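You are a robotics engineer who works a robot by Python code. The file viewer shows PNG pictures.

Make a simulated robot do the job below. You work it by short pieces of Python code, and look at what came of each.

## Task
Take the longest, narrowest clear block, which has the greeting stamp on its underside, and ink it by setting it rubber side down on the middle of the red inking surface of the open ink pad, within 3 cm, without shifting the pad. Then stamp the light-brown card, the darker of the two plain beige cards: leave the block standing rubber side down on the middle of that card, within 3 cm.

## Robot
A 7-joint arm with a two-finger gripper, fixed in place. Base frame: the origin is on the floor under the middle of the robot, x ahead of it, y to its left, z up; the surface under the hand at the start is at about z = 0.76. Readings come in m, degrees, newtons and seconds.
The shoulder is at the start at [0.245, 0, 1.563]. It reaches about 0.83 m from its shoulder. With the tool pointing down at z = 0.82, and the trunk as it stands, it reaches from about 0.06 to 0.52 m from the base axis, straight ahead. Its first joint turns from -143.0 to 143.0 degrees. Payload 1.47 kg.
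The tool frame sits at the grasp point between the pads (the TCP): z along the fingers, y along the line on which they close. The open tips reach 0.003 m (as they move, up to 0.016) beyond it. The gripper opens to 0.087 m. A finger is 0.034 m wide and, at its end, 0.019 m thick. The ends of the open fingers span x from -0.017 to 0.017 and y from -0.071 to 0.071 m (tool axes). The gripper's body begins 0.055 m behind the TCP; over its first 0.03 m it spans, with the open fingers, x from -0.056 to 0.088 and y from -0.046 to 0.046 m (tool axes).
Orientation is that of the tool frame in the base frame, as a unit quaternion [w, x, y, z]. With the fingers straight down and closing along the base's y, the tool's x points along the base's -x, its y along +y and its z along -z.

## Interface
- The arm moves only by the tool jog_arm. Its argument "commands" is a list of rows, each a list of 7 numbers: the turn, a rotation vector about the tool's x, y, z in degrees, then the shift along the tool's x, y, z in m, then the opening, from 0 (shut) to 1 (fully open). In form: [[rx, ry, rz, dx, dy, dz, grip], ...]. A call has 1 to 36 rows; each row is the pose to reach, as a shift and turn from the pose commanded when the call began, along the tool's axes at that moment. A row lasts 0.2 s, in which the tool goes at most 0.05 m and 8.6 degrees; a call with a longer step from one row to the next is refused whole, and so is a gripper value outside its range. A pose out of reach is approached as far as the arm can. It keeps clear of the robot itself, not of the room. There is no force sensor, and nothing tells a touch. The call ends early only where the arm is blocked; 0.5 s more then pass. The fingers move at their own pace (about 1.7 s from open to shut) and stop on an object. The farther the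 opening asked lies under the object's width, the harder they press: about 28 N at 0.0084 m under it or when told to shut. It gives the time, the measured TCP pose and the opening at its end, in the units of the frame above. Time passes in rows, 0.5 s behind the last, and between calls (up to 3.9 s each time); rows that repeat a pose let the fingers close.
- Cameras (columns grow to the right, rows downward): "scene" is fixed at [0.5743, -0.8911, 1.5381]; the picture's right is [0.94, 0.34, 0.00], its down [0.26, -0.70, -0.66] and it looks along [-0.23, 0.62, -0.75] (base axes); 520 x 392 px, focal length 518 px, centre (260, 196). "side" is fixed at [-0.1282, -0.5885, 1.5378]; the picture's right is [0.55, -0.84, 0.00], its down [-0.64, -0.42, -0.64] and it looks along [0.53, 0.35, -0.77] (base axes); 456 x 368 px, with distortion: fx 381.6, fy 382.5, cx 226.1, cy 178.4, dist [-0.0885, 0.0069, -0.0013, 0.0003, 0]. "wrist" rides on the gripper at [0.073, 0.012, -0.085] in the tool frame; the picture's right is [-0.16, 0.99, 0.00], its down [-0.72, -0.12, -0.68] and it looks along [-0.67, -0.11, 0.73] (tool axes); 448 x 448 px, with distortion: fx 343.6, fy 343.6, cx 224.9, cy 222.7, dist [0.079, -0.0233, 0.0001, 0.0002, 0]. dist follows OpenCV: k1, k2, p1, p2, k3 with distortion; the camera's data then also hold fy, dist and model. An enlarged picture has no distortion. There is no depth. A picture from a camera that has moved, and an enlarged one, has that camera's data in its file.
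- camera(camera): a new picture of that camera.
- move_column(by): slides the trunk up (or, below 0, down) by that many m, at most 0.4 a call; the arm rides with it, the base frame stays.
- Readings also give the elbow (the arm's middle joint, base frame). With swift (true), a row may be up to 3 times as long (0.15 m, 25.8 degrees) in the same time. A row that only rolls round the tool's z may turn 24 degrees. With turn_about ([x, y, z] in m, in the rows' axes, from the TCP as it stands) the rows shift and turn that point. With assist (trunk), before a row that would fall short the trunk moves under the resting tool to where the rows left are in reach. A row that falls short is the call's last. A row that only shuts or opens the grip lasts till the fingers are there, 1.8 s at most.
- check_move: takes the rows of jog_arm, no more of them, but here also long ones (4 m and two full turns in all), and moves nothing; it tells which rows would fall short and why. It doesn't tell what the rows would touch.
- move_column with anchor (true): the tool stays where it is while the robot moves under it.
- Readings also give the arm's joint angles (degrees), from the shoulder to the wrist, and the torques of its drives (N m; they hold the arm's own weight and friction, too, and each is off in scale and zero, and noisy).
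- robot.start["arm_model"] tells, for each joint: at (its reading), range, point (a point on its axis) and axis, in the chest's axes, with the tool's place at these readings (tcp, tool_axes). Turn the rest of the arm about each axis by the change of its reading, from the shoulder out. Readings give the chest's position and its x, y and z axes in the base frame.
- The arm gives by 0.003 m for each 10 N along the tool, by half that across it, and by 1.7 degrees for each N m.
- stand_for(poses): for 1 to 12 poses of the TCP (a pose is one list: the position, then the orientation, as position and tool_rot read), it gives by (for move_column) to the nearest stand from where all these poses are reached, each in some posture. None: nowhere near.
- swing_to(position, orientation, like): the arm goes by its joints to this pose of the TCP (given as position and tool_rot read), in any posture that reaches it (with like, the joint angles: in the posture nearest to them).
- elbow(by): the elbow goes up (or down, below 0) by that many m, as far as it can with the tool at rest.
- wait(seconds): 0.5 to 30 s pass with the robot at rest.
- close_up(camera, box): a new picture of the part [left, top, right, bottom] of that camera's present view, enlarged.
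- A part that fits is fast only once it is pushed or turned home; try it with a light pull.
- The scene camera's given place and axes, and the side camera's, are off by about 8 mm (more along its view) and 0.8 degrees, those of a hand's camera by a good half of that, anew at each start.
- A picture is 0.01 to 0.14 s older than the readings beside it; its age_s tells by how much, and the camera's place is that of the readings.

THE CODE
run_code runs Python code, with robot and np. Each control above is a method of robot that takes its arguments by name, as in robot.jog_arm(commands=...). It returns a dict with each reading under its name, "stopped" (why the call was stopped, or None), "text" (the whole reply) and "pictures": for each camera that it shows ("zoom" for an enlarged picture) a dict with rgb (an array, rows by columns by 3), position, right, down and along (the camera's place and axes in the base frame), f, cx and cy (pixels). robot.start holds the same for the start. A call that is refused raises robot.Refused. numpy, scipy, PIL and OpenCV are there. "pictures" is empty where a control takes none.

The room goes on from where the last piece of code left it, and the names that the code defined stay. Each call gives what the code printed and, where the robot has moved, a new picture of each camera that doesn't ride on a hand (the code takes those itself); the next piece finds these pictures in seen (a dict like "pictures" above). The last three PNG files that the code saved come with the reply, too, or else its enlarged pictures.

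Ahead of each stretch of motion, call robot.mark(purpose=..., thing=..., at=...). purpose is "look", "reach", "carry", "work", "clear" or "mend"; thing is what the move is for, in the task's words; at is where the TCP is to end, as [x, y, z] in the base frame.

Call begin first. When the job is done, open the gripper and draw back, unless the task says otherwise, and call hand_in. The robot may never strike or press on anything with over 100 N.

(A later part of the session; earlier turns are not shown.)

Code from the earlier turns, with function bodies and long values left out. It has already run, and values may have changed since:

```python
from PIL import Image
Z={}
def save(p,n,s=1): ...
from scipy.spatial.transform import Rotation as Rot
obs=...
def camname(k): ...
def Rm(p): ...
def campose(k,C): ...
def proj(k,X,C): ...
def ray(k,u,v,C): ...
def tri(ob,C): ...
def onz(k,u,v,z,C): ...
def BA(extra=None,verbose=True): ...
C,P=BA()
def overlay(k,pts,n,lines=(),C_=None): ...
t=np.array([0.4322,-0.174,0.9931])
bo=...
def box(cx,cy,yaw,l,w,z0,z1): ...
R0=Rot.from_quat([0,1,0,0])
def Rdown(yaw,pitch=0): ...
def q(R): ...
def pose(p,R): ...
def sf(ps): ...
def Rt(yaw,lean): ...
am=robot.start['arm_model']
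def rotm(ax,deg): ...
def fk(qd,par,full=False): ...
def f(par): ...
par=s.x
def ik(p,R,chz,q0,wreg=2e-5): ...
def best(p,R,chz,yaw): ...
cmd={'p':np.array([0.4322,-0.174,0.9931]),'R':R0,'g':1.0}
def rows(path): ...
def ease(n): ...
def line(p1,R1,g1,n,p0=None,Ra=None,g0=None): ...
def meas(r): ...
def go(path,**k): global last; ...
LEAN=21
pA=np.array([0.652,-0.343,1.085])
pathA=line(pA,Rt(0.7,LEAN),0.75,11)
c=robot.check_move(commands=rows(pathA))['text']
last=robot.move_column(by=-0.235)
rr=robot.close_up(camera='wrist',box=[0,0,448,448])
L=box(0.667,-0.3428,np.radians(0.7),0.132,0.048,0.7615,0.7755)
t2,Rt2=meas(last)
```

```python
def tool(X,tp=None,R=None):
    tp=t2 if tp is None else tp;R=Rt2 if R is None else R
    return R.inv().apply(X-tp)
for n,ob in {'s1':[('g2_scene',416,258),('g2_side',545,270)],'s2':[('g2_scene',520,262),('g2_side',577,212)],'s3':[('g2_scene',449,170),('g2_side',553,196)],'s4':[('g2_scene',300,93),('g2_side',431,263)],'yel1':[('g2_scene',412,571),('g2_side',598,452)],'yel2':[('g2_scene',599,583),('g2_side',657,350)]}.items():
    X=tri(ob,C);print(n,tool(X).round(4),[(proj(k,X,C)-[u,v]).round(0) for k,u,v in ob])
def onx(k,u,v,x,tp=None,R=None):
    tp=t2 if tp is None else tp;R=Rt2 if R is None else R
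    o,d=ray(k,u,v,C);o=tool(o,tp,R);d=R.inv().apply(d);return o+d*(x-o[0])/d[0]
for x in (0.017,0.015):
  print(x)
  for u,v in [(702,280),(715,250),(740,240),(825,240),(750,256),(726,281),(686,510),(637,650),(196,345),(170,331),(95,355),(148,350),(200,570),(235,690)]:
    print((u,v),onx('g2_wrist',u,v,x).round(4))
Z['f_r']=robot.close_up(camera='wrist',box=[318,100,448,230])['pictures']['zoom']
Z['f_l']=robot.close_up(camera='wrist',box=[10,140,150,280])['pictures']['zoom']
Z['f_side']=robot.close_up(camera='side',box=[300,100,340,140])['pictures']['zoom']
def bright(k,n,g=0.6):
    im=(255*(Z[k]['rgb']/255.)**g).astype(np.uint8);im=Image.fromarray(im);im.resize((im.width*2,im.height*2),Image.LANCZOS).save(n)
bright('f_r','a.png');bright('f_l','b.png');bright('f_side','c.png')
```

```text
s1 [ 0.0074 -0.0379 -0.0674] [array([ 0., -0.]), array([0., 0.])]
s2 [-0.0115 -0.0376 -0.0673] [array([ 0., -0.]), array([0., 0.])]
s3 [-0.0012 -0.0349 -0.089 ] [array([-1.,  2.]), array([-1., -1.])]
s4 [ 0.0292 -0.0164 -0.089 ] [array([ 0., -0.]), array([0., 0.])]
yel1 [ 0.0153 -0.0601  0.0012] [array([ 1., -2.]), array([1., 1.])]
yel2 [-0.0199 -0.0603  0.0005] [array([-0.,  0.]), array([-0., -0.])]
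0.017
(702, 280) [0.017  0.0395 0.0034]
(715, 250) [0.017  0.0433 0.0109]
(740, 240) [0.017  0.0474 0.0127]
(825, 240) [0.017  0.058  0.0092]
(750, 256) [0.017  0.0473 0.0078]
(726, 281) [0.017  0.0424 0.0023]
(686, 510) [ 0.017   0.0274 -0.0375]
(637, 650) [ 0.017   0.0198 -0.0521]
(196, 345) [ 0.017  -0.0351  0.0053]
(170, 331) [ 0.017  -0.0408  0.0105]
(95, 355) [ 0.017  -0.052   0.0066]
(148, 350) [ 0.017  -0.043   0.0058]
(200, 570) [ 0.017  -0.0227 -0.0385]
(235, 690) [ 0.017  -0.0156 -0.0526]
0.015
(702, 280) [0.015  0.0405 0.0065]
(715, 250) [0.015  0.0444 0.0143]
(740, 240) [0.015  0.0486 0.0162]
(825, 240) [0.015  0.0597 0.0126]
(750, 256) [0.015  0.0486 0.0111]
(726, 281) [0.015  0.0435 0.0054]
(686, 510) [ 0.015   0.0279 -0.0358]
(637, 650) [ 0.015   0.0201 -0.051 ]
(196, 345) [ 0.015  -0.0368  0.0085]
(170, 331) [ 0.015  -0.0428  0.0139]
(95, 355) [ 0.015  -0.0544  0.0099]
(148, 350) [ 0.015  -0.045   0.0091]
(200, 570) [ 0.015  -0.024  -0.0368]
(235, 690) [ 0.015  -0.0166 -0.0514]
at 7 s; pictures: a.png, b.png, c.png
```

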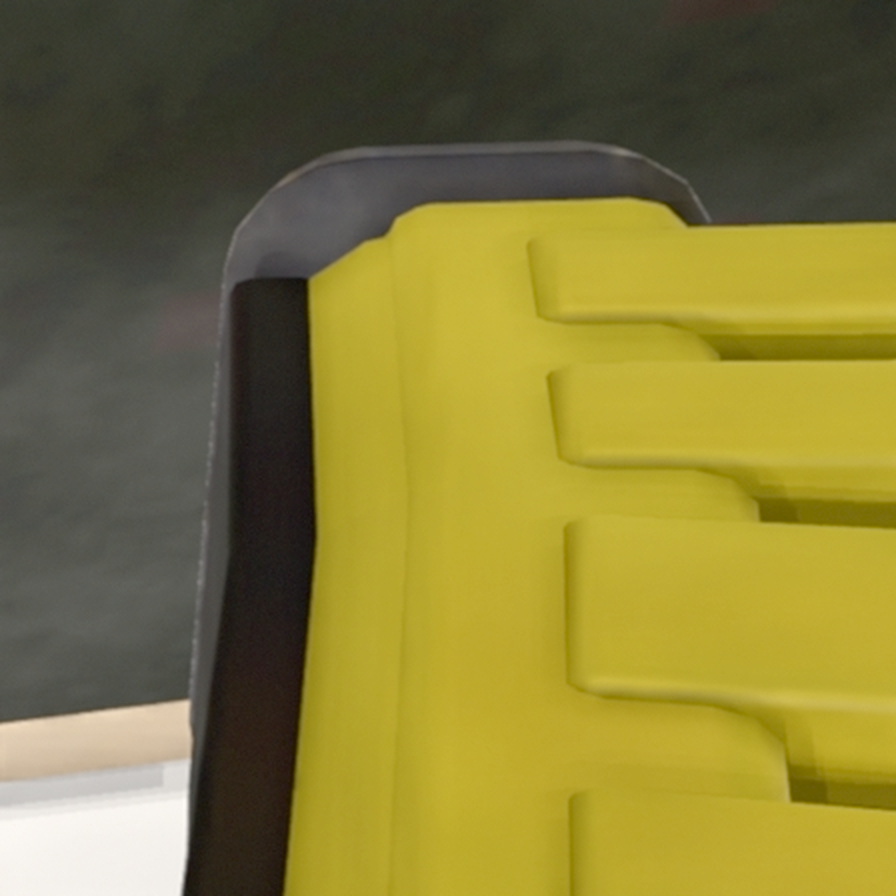

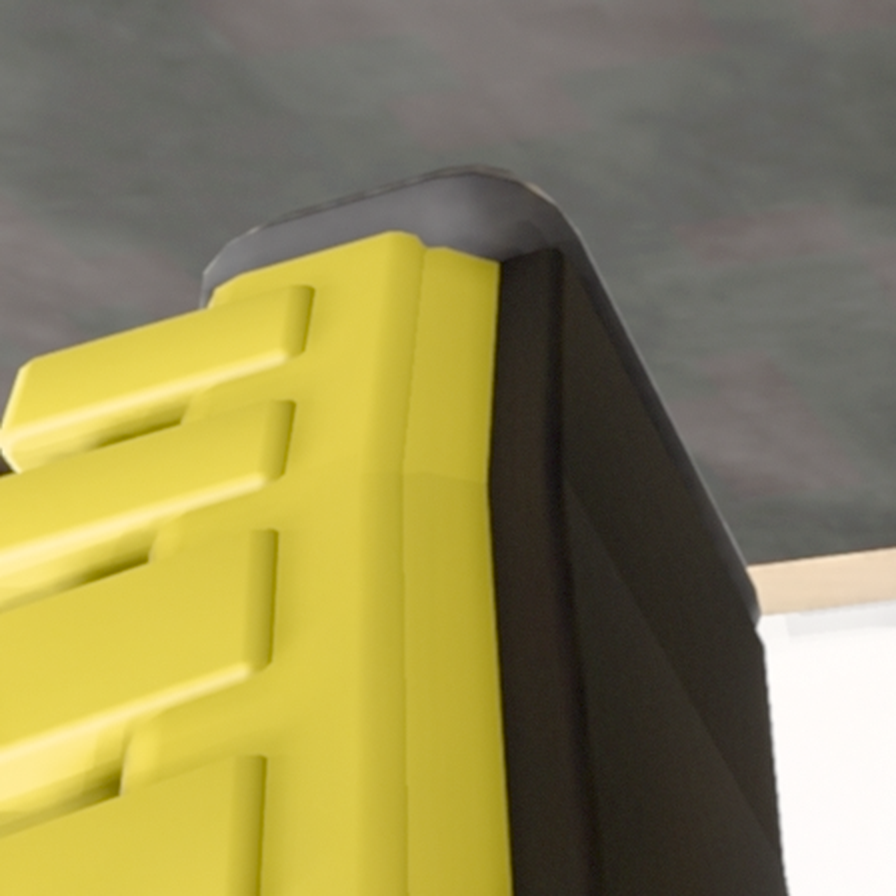

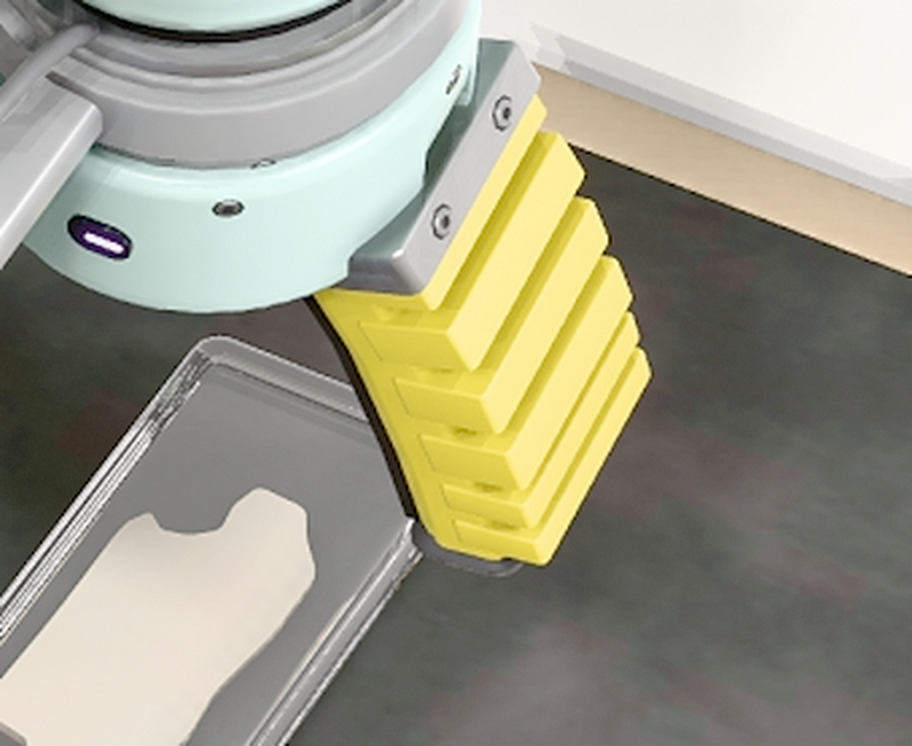

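```python
obs.update({'a1':[('g_scene',409,420),('g_side',531,392)],'a2':[('g_scene',484,435),('g_side',572,356)],'a3':[('g_scene',453,357),('g_side',543,312)],'a4':[('g_scene',353,293),('g_side',416,346)],
'b1':[('g2_scene',416,258),('g2_side',545,270)],'b2':[('g2_scene',520,262),('g2_side',577,212)],'b3':[('g2_scene',449,170),('g2_side',553,196)],'b4':[('g2_scene',300,93),('g2_side',431,263)]})
def extra(C,P):
    A={n:tool(P['a%d'%n],t,R0) for n in (1,2,3,4)};B={n:tool(P['b%d'%n]) for n in (1,2,3,4)}
    r=list((A[3]-B[3])/0.0008)+list((A[4]-B[4])/0.0008)
    r+=[(A[1][0]+A[2][0])/2/0.0007,(B[1][0]+B[2][0])/2/0.0007]
    # body screws lie on one circle round the tool axis
    r+=[(np.hypot(*A[3][:2])-np.hypot(*A[4][:2]))/0.0007,(np.hypot(*B[3][:2])-np.hypot(*B[4][:2]))/0.0007]
    return r
C_old=C
C,P=BA(extra)
for n in (1,2,3,4): print(tool(P['a%d'%n],t,R0).round(4),tool(P['b%d'%n]).round(4))
for n,ob in bo.items():
    X=tri(ob,C);print(n,X.round(4))
```

```text
cost 12.02293132677513
scene [ 0.4 -0.2 15.3] [ 0.05 -0.4   0.04]
side [-1.5 -0.3 -5.3] [-0.23  0.17 -0.14]
wrist [-1.  -0.8  5.7] [ 0.05 -0.17  0.43]
card1 [ 0.2363 -0.3006  0.7621] [1.  1.5 2.5] [[-0.0, 0.0], [-0.0, -0.0]]
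card2 [ 0.363  -0.3073  0.7621] [0.9 1.4 2.5] [[-0.0, 0.0], [-0.0, -0.0]]
card3 [ 0.3583 -0.4031  0.762 ] [1.  1.4 2.5] [[-1.0, -0.0], [0.0, -1.0]]
card4 [ 0.2309 -0.3963  0.7621] [1.  1.5 2.5] [[0.0, 0.0], [-0.0, -0.0]]
mat1 [ 0.227  -0.262   0.7617] [1.  1.6 2.5] [[1.0, -0.0], [0.0, 1.0]]
mat2 [ 0.3665 -0.2634  0.7616] [1.  1.5 2.5] [[-0.0, -0.0], [0.0, -0.0]]
mat3 [ 0.3641 -0.4805  0.7616] [1.  1.5 2.5] [[-0.0, 0.0], [0.0, -1.0]]
mat4 [ 0.2245 -0.4795  0.7617] [1.1 1.6 2.5] [[0.0, 0.0], [-0.0, 0.0]]
blue1 [ 0.4493 -0.2691  0.7824] [0.8 1.3 2.3] [[0.0, 0.0], [-0.0, -1.0], [-0.0, -0.0]]
blue2 [ 0.5014 -0.2718  0.7824] [0.9 1.3 2.3] [[0.0, -0.0], [-0.0, 0.0], [-0.0, 0.0]]
blue3 [ 0.4985 -0.3323  0.7825] [0.9 1.3 2.3] [[-1.0, 0.0], [1.0, -0.0], [1.0, -0.0]]
blue4 [ 0.4464 -0.3297  0.7825] [0.8 1.3 2.3] [[1.0, -0.0], [0.0, 1.0], [0.0, -0.0]]
bk1 [ 0.426  -0.071   0.7825] [1.  1.5 2.3] [[0.0, 0.0], [-0.0, 0.0]]
bk2 [ 0.4781 -0.0692  0.7825] [1.  1.5 2.3] [[0.0, -0.0], [-0.0, 1.0], [-0.0, 0.0]]
bk3 [ 0.4805 -0.1296  0.7824] [0.9 1.4 2.3] [[-1.0, -0.0], [0.0, -0.0], [0.0, 0.0]]
bk4 [ 0.4282 -0.1316  0.7825] [0.9 1.4 2.3] [[0.0, 0.0], [-0.0, 0.0], [0.0, -0.0]]
red1 [ 0.1368 -0.5588  0.7746] [1.2 1.8 2.5] [[-0.0, -1.0], [0.0, -0.0]]
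red2 [ 0.211  -0.5058  0.7747] [1.1 1.6 2.5] [[0.0, 0.0], [-0.0, 0.0]]
red3 [ 0.2469 -0.5555  0.7747] [1.1 1.6 2.5] [[0.0, 0.0], [-0.0, 0.0]]
red4 [ 0.1729 -0.6085  0.7747] [1.2 1.8 2.5] [[-1.0, 0.0], [-0.0, -1.0]]
knob [ 0.2355 -0.525   0.7726] [1.1 1.6 2.5] [[1.0, -1.0], [1.0, 1.0]]
cr1 [ 0.177  -0.0536  0.7572] [1.3 1.8 2.7] [[-0.0, 0.0], [-0.0, -0.0]]
cr2 [ 0.311  -0.0447  0.7572] [1.1 1.8 2.7] [[0.0, -0.0], [1.0, 0.0]]
cr3 [ 0.3186 -0.1473  0.7572] [1.  1.6 2.6] [[0.0, -0.0], [-0.0, 1.0]]
cr4 [ 0.1844 -0.1566  0.7572] [1.2 1.7 2.7] [[-0.0, 0.0], [-1.0, -1.0]]
a1 [ 0.4226 -0.2116  1.0618] [0.6 1.3 1.9] [[0.0, -0.0], [0.0, 0.0]]
a2 [ 0.4415 -0.2117  1.0619] [0.6 1.3 1.9] [[0.0, 0.0], [-0.0, -0.0]]
a3 [ 0.4313 -0.2096  1.0802] [0.6 1.1 1.9] [[0.0, 0.0], [-0.0, -0.0]]
a4 [ 0.401  -0.1914  1.0805] [0.6 1.3 1.9] [[1.0, 0.0], [-0.0, 0.0]]
b1 [ 0.6208 -0.384   0.9062] [0.9 1.3 2. ] [[0.0, -0.0], [0.0, 1.0]]
b2 [ 0.6385 -0.3837  0.9129] [0.9 1.3 1.9] [[0.0, -0.0], [0.0, 1.0]]
b3 [ 0.6212 -0.3809  0.9294] [0.8 1.2 1.9] [[-1.0, 1.0], [-1.0, -1.0]]
b4 [ 0.5927 -0.3629  0.9187] [0.8 1.3 1.9] [[-0.0, -0.0], [1.0, 0.0]]
[ 0.0096 -0.0376 -0.0687] [ 0.0093 -0.0386 -0.0656]
[-0.0093 -0.0377 -0.0688] [-0.0096 -0.0384 -0.0655]
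[ 0.0009 -0.0356 -0.0871] [ 0.0006 -0.0355 -0.0871]
[ 0.0312 -0.0174 -0.0874] [ 0.0309 -0.0171 -0.0872]
A [ 0.6021 -0.3694  0.7719]
B [ 0.599  -0.3207  0.7744]
C [ 0.7309 -0.3197  0.7749]
D [ 0.7309 -0.3678  0.7751]
at 7 s; pictures: none, as the robot has not moved
```

```python
Z['h_side']=robot.close_up(camera='side',box=[245,30,335,115])['pictures']['zoom']
Z['h_scene']=robot.close_up(camera='scene',box=[325,70,465,225])['pictures']['zoom']
def hinges(qd,tp,Rtool):
    p,R,pts=fk(qd,par,True)
    D=Rtool.as_matrix()@R.T
    ax=R@R0.as_matrix().T@rotm([0,0,-1],-qd[6])@np.array([0,-1,0])
    return (pts[10:13]-p)@D.T+tp, D@ax
q2=last['joint angles']
H1,ax1=hinges(am['at'],t,R0);H2,ax2=hinges(q2,t2,Rt2)
overlay('h_side',H2,'a.png',[[h-0.04*ax2,h+0.04*ax2] for h in H2])
overlay('h_scene',H2,'b.png',[[h-0.04*ax2,h+0.04*ax2] for h in H2])
overlay('arm_side',H1,'c.png',[[h-0.04*ax1,h+0.04*ax1] for h in H1])
```

```text
at 7 s; pictures: a.png, b.png, c.png
```

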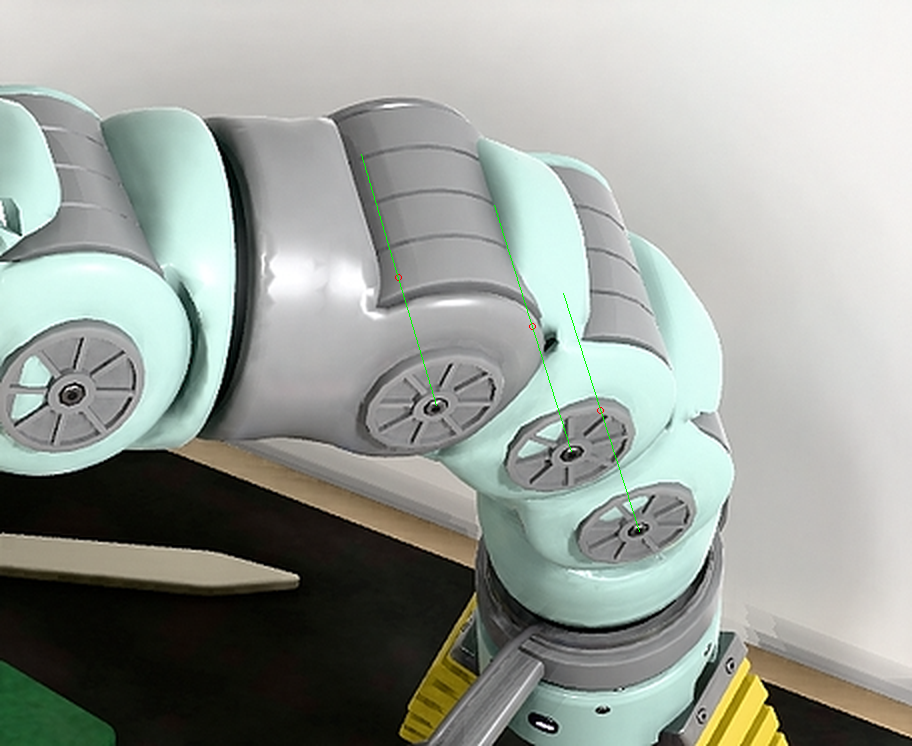

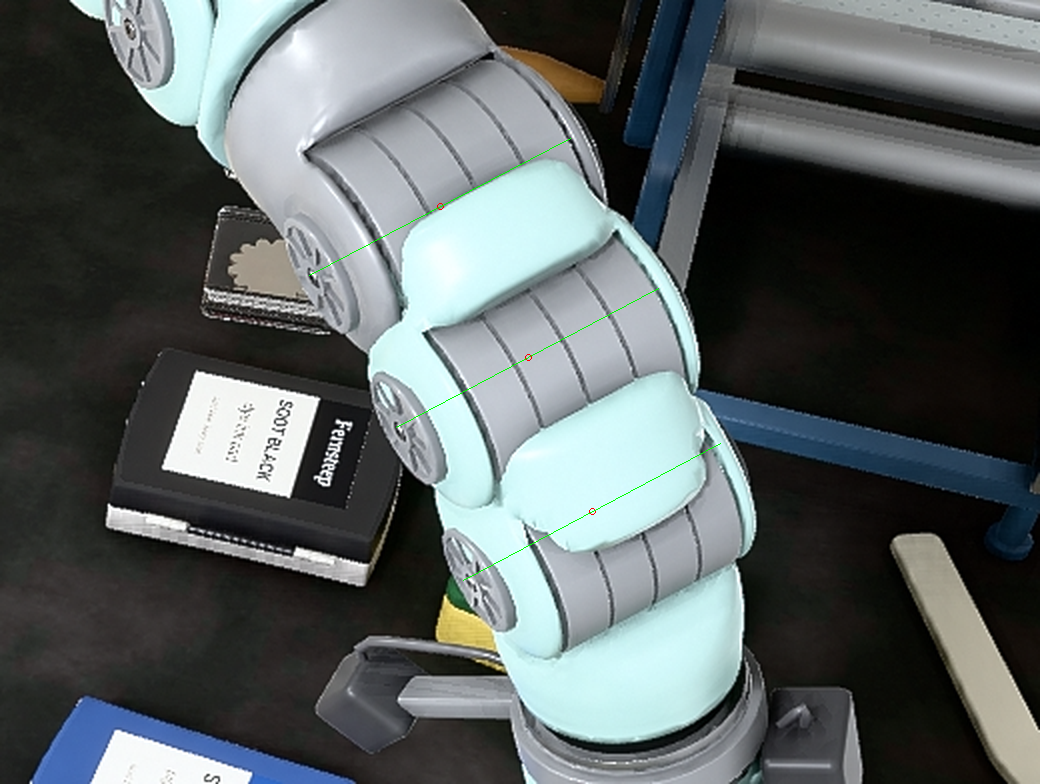

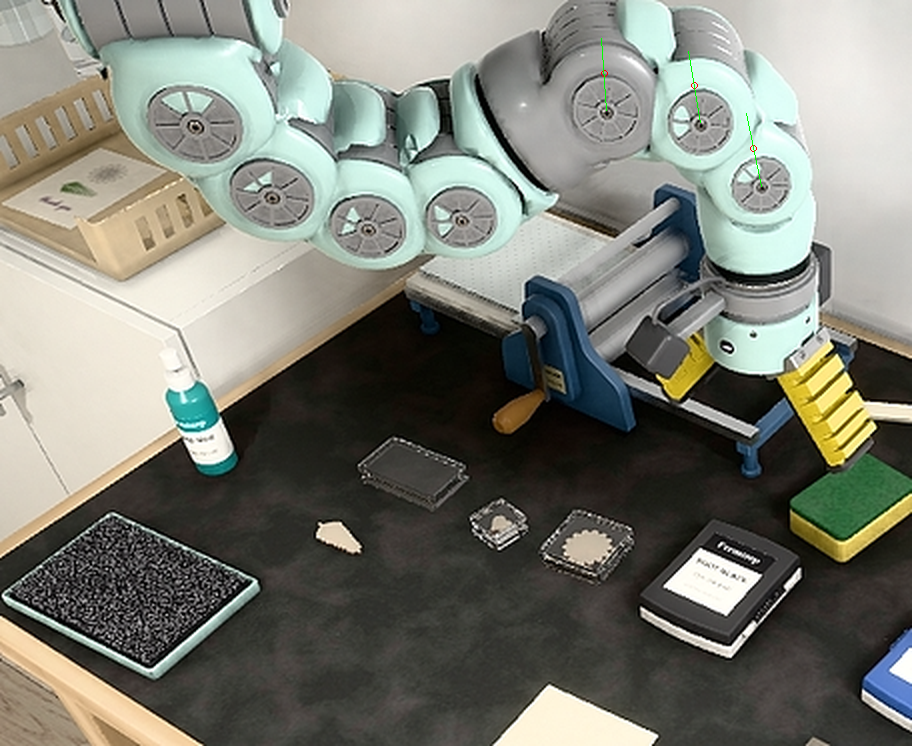

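```python
obs.update({'h1':[('h_side',436,406),('h_scene',312,275)],'h2':[('h_side',571,454),('h_scene',399,429)],'h3':[('h_side',638,529),('h_scene',470,579)]})
def extra2(C,P):
    r=extra(C,P)
    for i,(u,v) in enumerate([(607,113),(701,125),(762,187)]):
        d=P['h%d'%(i+1)]-H2[i]; s=d@ax2; r+=list((d-s*ax2)/0.0008)
        r+=list((proj('arm_side',H1[i]+s*ax1,C)-[u,v])/1.5)
    return r
C,P=BA(extra2,verbose=False)
for c in C: print(c,(C[c][:3]*1000).round(1),np.degrees(C[c][3:]).round(2))
for n in ['cr1','card1','card3','mat1','red1','red3','blue1']: print(n,P[n].round(4))
print(np.round(extra2(C,P),1))
for n,ob in bo.items():
    X=tri(ob,C);print(n,X.round(4))
red=np.mean([P['red%d'%i] for i in (1,2,3,4)],0);card=np.mean([P['card%d'%i] for i in (1,2,3,4)],0);print(red,card)
L=box(0.6655,-0.3445,np.radians(0.4),0.1315,0.048,0.7605,0.7745)
overlay('g2_scene',[],'a.png',L);overlay('g2_side',[],'b.png',L);overlay('g2_wrist',[t2],'c.png',L)
```

```text
scene [ 0.4 -0.5 14.8] [ 0.1  -0.41  0.09]
side [-2.1 -1.9 -6.4] [-0.29  0.19 -0.09]
wrist [-0.9 -0.4  4.6] [ 0.03 -0.19  0.45]
cr1 [ 0.1768 -0.0532  0.7586]
card1 [ 0.236  -0.3002  0.7634]
card3 [ 0.3579 -0.4029  0.7633]
mat1 [ 0.2267 -0.2616  0.763 ]
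red1 [ 0.1363 -0.5583  0.7759]
red3 [ 0.2465 -0.5551  0.776 ]
blue1 [ 0.449  -0.2689  0.7836]
[ 0.4  0.  -0.2  0.5 -0.1 -0.4  0.3 -0.2 -0.2  0.3 -0.2  0.   0.5  0.2
 -0.3 -0.   0.1 -0.2 -0.2 -0.1 -0.1  0.   0.1 -0.5 -0.3]
A [ 0.6017 -0.3694  0.773 ]
B [ 0.5986 -0.3207  0.7755]
C [ 0.7305 -0.3198  0.7759]
D [ 0.7305 -0.3679  0.7762]
[ 0.19140632 -0.55672333  0.77592582] [ 0.29674865 -0.35152156  0.76335397]
at 7 s; pictures: a.png, b.png, c.png
```

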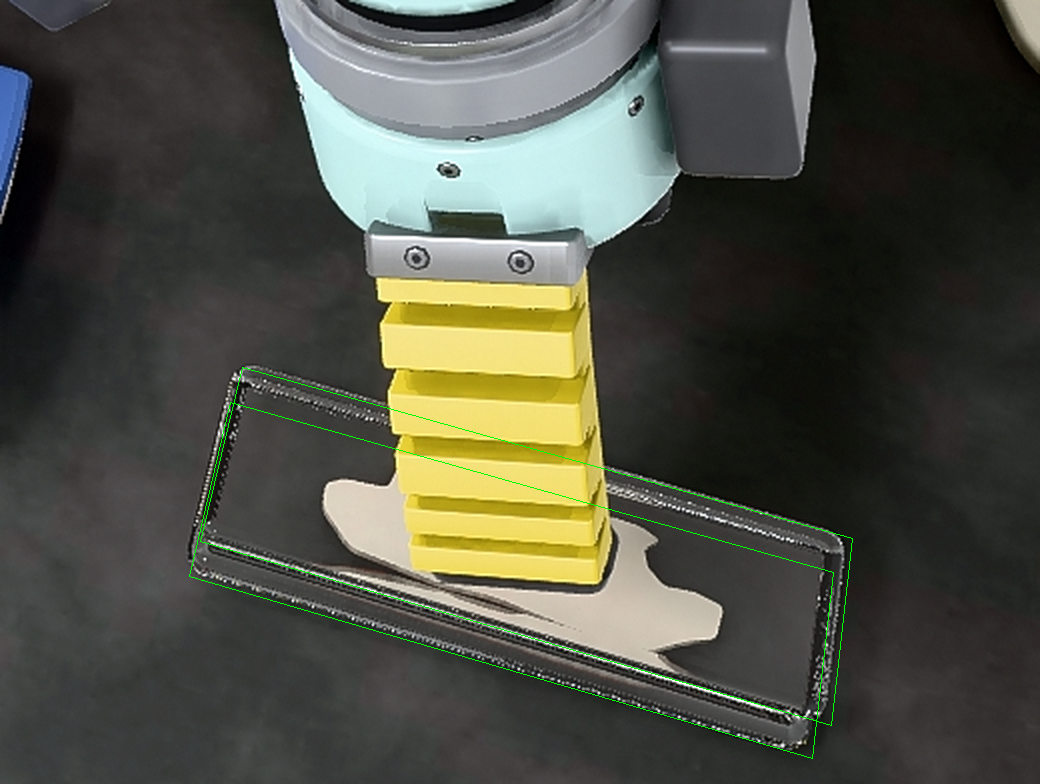

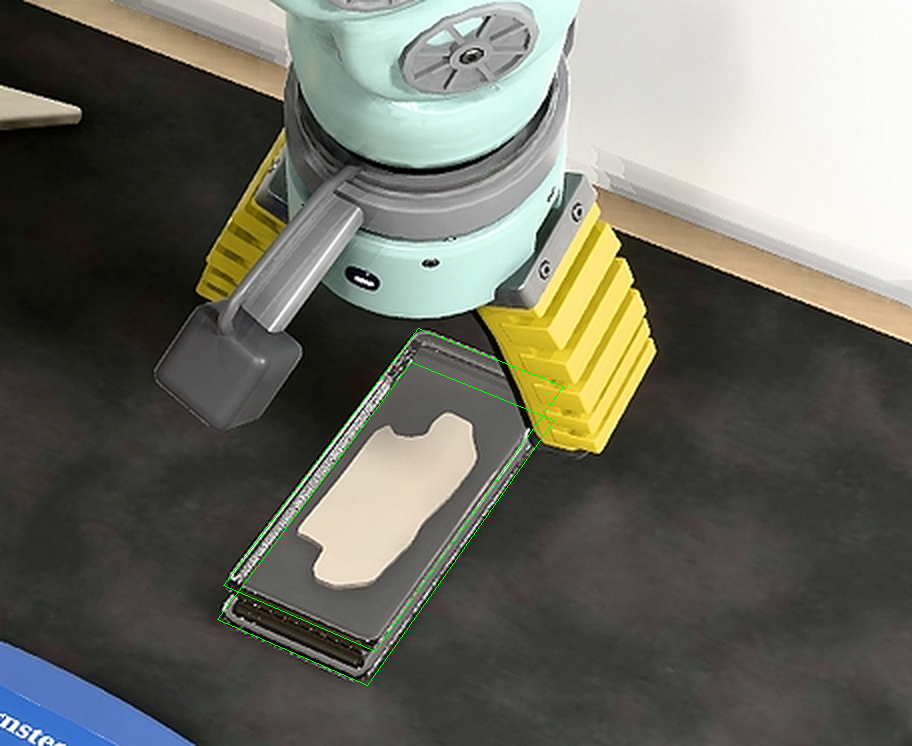

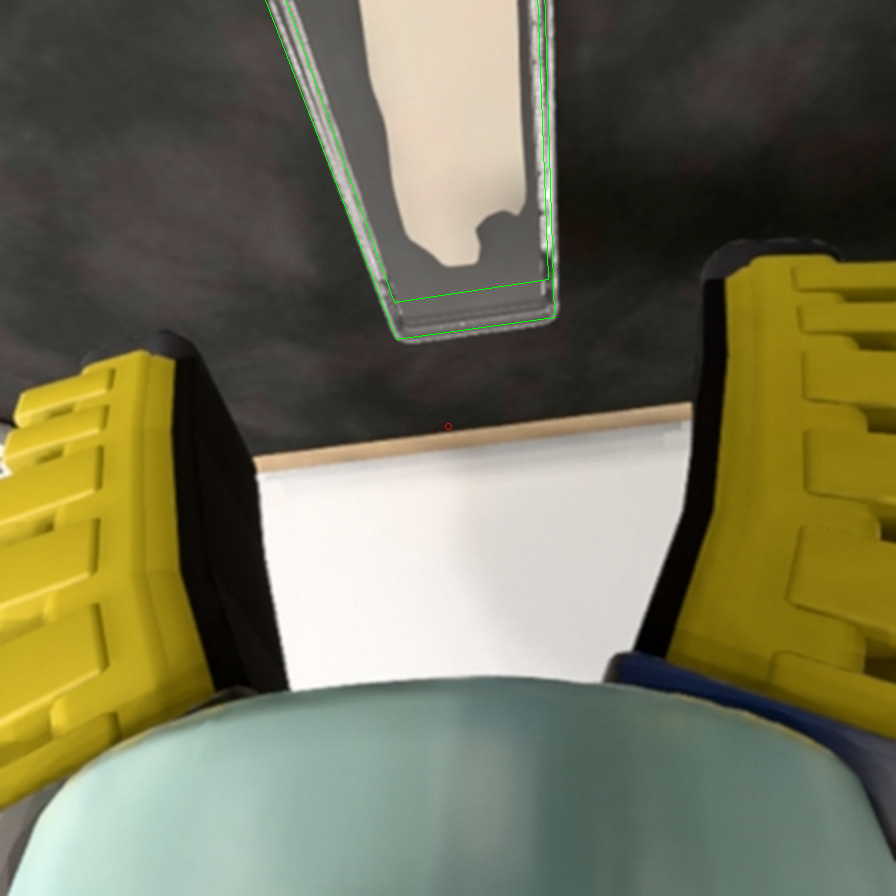

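```python
for u,v in [(702,280),(740,240),(196,345),(170,331)]: print(onx('g2_wrist',u,v,0.017).round(4))
for n,ob in {'lid1':[('pad_scene',229,138),('pad_side',104,612)],'lid2':[('pad_scene',609,58),('pad_side',83,215)],'lid3':[('pad_scene',649,312),('pad_side',396,204)]}.items():
    X=tri(ob,C);print(n,X.round(4),[(proj(k,X,C)-[u,v]).round(0) for k,u,v in ob])
robot.mark(purpose='reach',thing='longest, narrowest clear block',at=[0.666,-0.3442,0.7795])
last=robot.move_column(by=-0.185,anchor=True);print(last['text'])
```

```text
[0.017  0.0381 0.0041]
[0.017  0.0459 0.0133]
[ 0.017  -0.0357  0.0065]
[ 0.017  -0.0415  0.0117]
lid1 [ 0.071  -0.4762  0.7723] [array([-1.,  1.]), array([-0., -1.])]
lid2 [ 0.1562 -0.4156  0.7726] [array([ 0., -0.]), array([0., 0.])]
lid3 [ 0.2069 -0.4857  0.7707] [array([ 0., -0.]), array([0., 0.])]
time_s: 10.2
position: [0.6522, -0.3453, 0.8486]
tool_rot: [0.184, -0.005, 0.983, 0.0]
grip_width: 0.0666
joint angles: [58.4, 25.7, -8.1, 12.6, 11.7, -37.3, -37.9]
joint torques: [0.0, 12.21, -0.61, 3.27, 0.38, 0.36, 0.02]
elbow: [0.4651, -0.2445, 0.9901]
trunk travel left (down, up): [-0.433, 0.807]
chest position: [-0.0, -0.001, 1.0602]
chest axes: [[1.0, 0.0, 0.0], [0.0, 1.0, 0.0], [0.0, 0.0, 1.0]]
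at 10 s; pictures: scene, side
```

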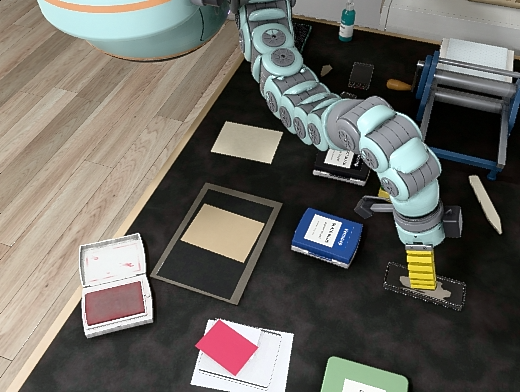

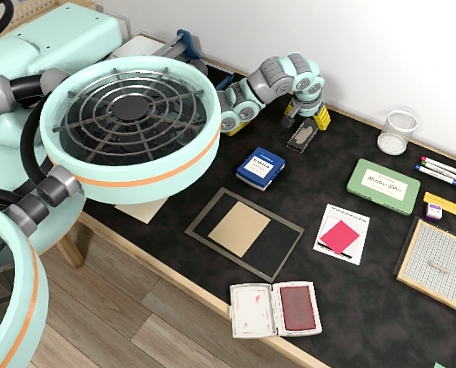

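```python
p,R=meas(last);cmd.update(p=p,R=Rt(0.7,LEAN))
pG=np.array([0.666,-0.3442,0.7805]);RG=Rt(0.4,LEAN)
path=line(pG,RG,0.72,7)
print(robot.check_move(commands=rows(path))['text'])
go(path)
t3,Rt3=meas(last)
Z['g3_scene']=robot.close_up(camera='scene',box=[375,240,475,320])['pictures']['zoom']
Z['g3_side']=robot.close_up(camera='side',box=[275,100,340,160])['pictures']['zoom']
Z['g3_wrist']=robot.close_up(camera='wrist',box=[0,0,448,448])['pictures']['zoom']
bright('g3_scene','a.png',.7);bright('g3_side','b.png',.7);overlay('g3_wrist',[t3],'c.png',box(0.6648,-0.3442,np.radians(0.4),0.1315,0.048,0.7615,0.7755))
```

```text
every row is in reach
time_s: 11.9
position: [0.6652, -0.3428, 0.7807]
tool_rot: [0.18, -0.004, 0.984, 0.003]
grip_width: 0.0641
joint angles: [64.8, 25.4, -13.3, 7.8, 7.3, -31.0, -38.9]
joint torques: [-0.52, 12.14, -1.56, 3.06, 0.42, 0.28, 0.06]
elbow: [0.4582, -0.2435, 0.9594]
joints allow a turn about the tool's z of: [210.0, -130.0]
trunk travel left (down, up): [-0.433, 0.807]
chest position: [-0.0012, 0.0004, 1.0564]
chest axes: [[1.0, 0.0, 0.0], [0.0, 1.0, 0.0], [0.0, 0.0, 1.0]]
err mm [-0.8  1.4  0.2] deg [0.25 0.27 0.11]
at 12 s; pictures: scene, side, a.png, b.png, c.png
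```

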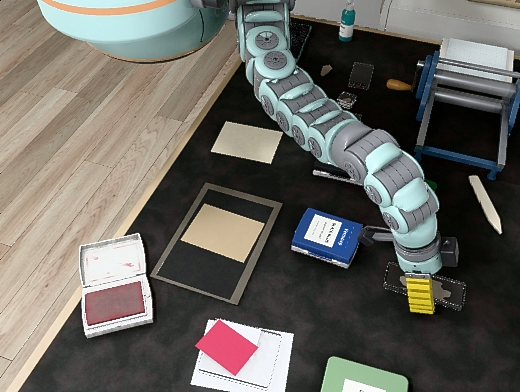

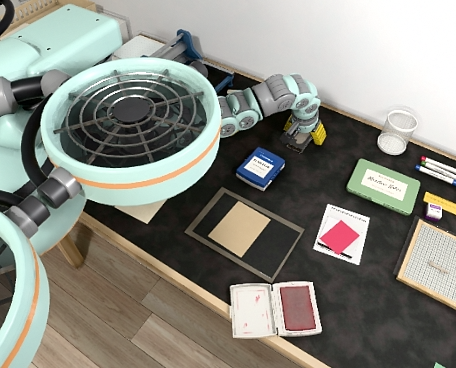

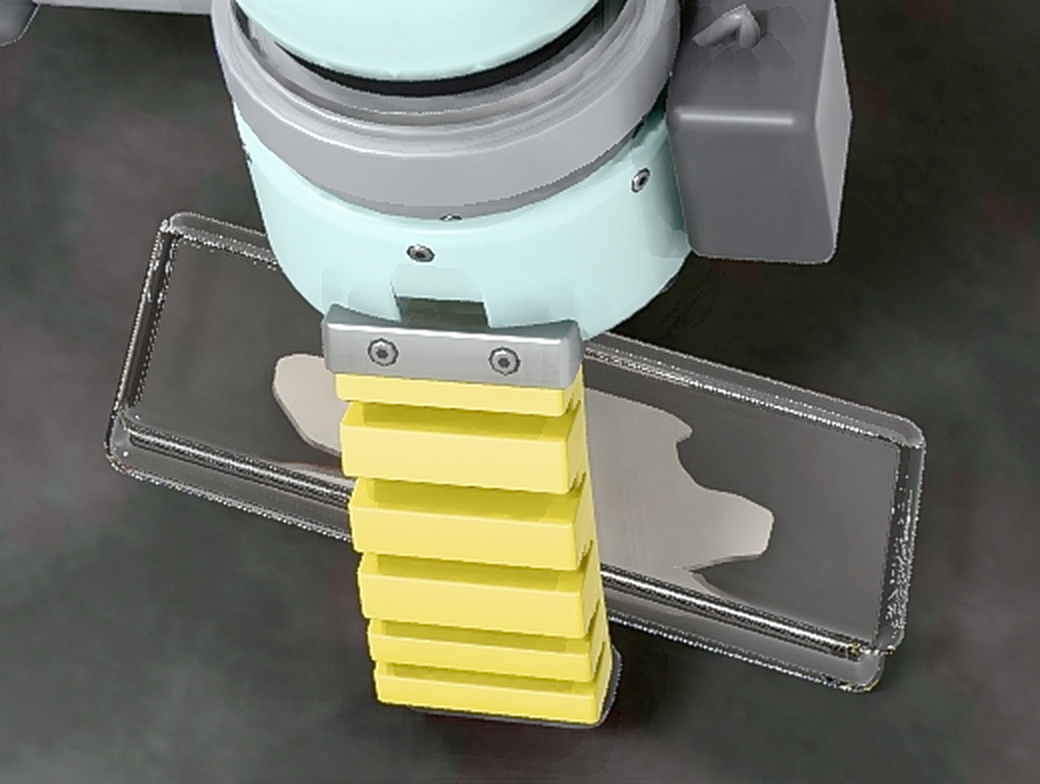

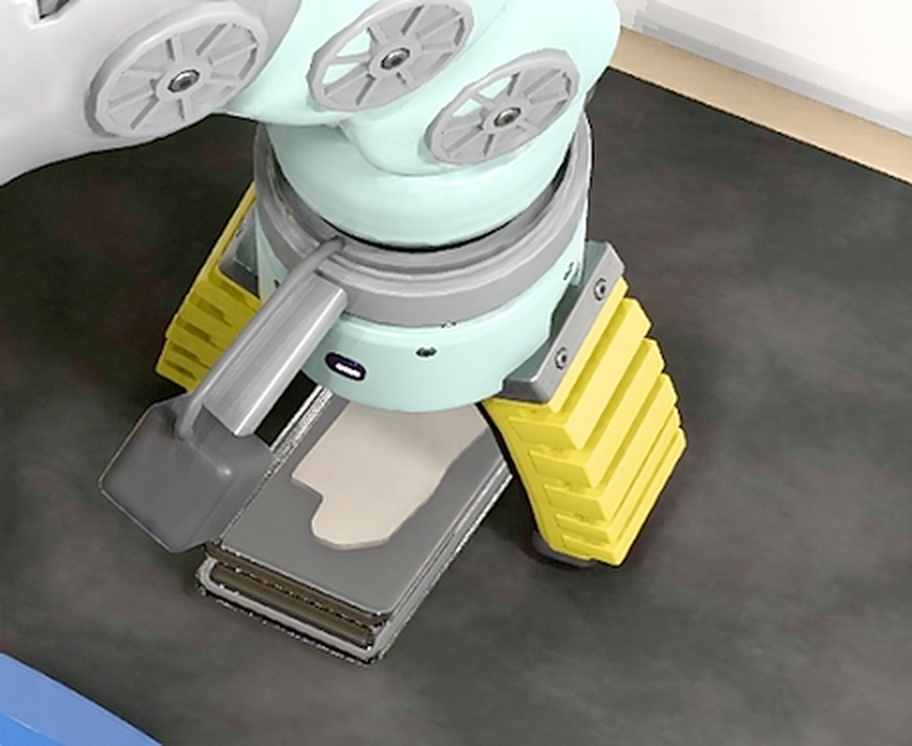

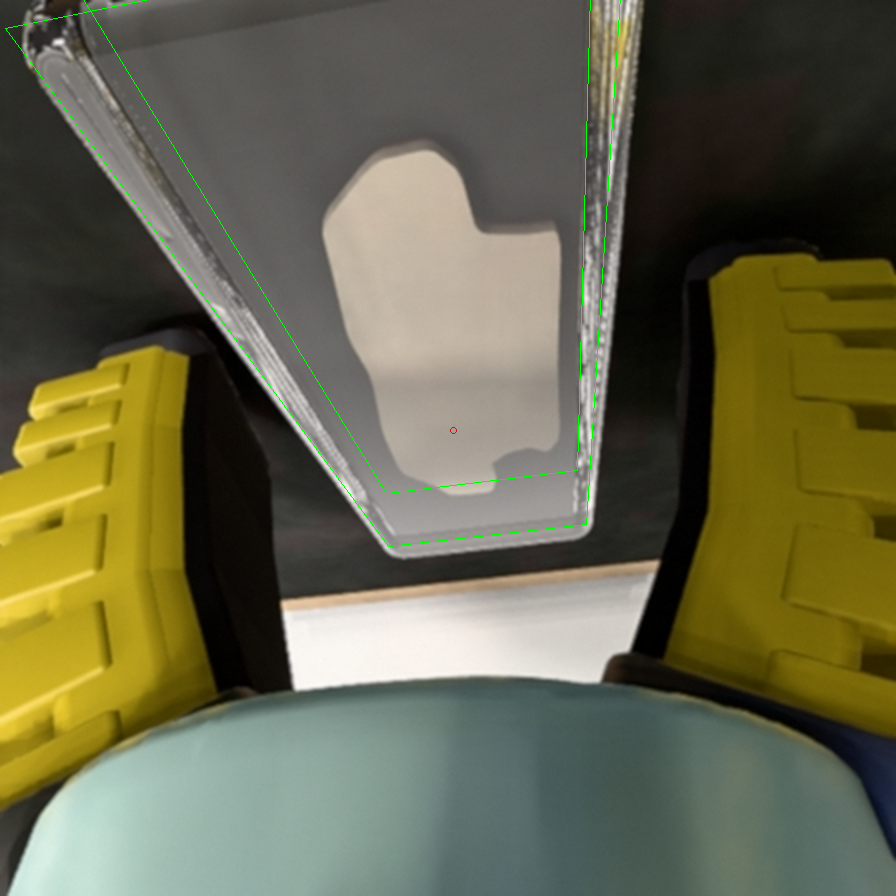

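```python
for n,ob in {'s1':[('g3_scene',382,352),('g3_side',561,358)],'s2':[('g3_scene',504,361),('g3_side',601,290)],'s3':[('g3_scene',420,254),('g3_side',571,271)],'yel1':[('g3_scene',379,701),('g3_side',619,566)],'yel2':[('g3_scene',598,724),('g3_side',687,446)]}.items():
    X=tri(ob,C);print(n,X.round(4),tool(X,t3,Rt3).round(4),[(proj(k,X,C)-[u,v]).round(0) for k,u,v in ob])
for u,v in [(685,280),(725,241),(215,350),(185,328)]:
    X=onx('g3_wrist',u,v,0.017,t3,Rt3);print(X.round(4),(t3+Rt3.apply(X)).round(4))
for z in (0.7755,0.778):
    print(z,[onz('g3_wrist',u,v,z,C).round(4)[:2] for u,v in [(35,75),(215,322),(385,548),(644,10),(616,300),(594,520),(490,549)]])
```

```text
s1 [ 0.6336 -0.3829  0.838 ] [ 0.0095 -0.0396 -0.065 ] [array([ 1., -1.]), array([0., 1.])]
s2 [ 0.6513 -0.383   0.8446] [-0.0093 -0.0398 -0.065 ] [array([ 0., -0.]), array([0., 0.])]
s3 [ 0.634  -0.3802  0.8618] [ 0.0007 -0.0367 -0.0872] [array([ 0., -0.]), array([0., 0.])]
yel1 [ 0.6505 -0.4033  0.7706] [ 0.0178 -0.0604  0.0038] [array([-0.,  1.]), array([-0., -0.])]
yel2 [ 0.6832 -0.4031  0.7824] [-0.0171 -0.0604  0.0043] [array([-1.,  2.]), array([-1., -2.])]
[0.017  0.0354 0.0059] [ 0.6511 -0.3075  0.7693]
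[0.017  0.0433 0.0149] [ 0.6542 -0.2995  0.7609]
[ 0.017  -0.0332  0.0053] [ 0.6515 -0.376   0.7695]
[ 0.017  -0.0401  0.0129] [ 0.6542 -0.3829  0.7624]
0.7755 [array([ 0.6032, -0.369 ]), array([ 0.6379, -0.3693]), array([ 0.7312, -0.3686]), array([ 0.607 , -0.3186]), array([ 0.6451, -0.3184]), array([ 0.7277, -0.3181]), array([ 0.7407, -0.3437])]
0.778 [array([ 0.6017, -0.3674]), array([ 0.6348, -0.3676]), array([ 0.724, -0.367]), array([ 0.6054, -0.3192]), array([ 0.6417, -0.319 ]), array([ 0.7207, -0.3188]), array([ 0.7331, -0.3432])]
at 12 s; pictures: none, as the robot has not moved
```

```python
robot.mark(purpose='reach',thing='longest, narrowest clear block',at=[0.666,-0.3442,0.7805])
go([(cmd['p'],cmd['R'],0.35)]*2)
t4,Rt4=meas(last)
Z['g4_scene']=robot.close_up(camera='scene',box=[375,240,475,320])['pictures']['zoom']
Z['g4_side']=robot.close_up(camera='side',box=[275,100,340,160])['pictures']['zoom']
Z['g4_wrist']=robot.close_up(camera='wrist',box=[0,0,448,448])['pictures']['zoom']
bright('g4_scene','a.png',.7);bright('g4_side','b.png',.7);bright('g4_wrist','c.png',.7)
```

```text
time_s: 13.3
position: [0.6654, -0.3427, 0.7812]
tool_rot: [0.18, -0.001, 0.984, 0.001]
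grip_width: 0.0447
joint angles: [64.7, 25.3, -13.3, 8.0, 7.0, -31.1, -38.3]
joint torques: [-0.21, 10.68, -1.36, 2.4, 0.44, 0.17, 0.06]
elbow: [0.4582, -0.2435, 0.9594]
joints allow a turn about the tool's z of: [210.0, -130.0]
trunk travel left (down, up): [-0.433, 0.807]
chest position: [-0.0012, 0.0003, 1.0564]
chest axes: [[1.0, 0.0, 0.0001], [0.0, 1.0, -0.0001], [-0.0001, 0.0001, 1.0]]
err mm [-0.6  1.5  0.7] deg [ 0.09  0.27 -0.27]
at 13 s; pictures: scene, side, a.png, b.png, c.png
```

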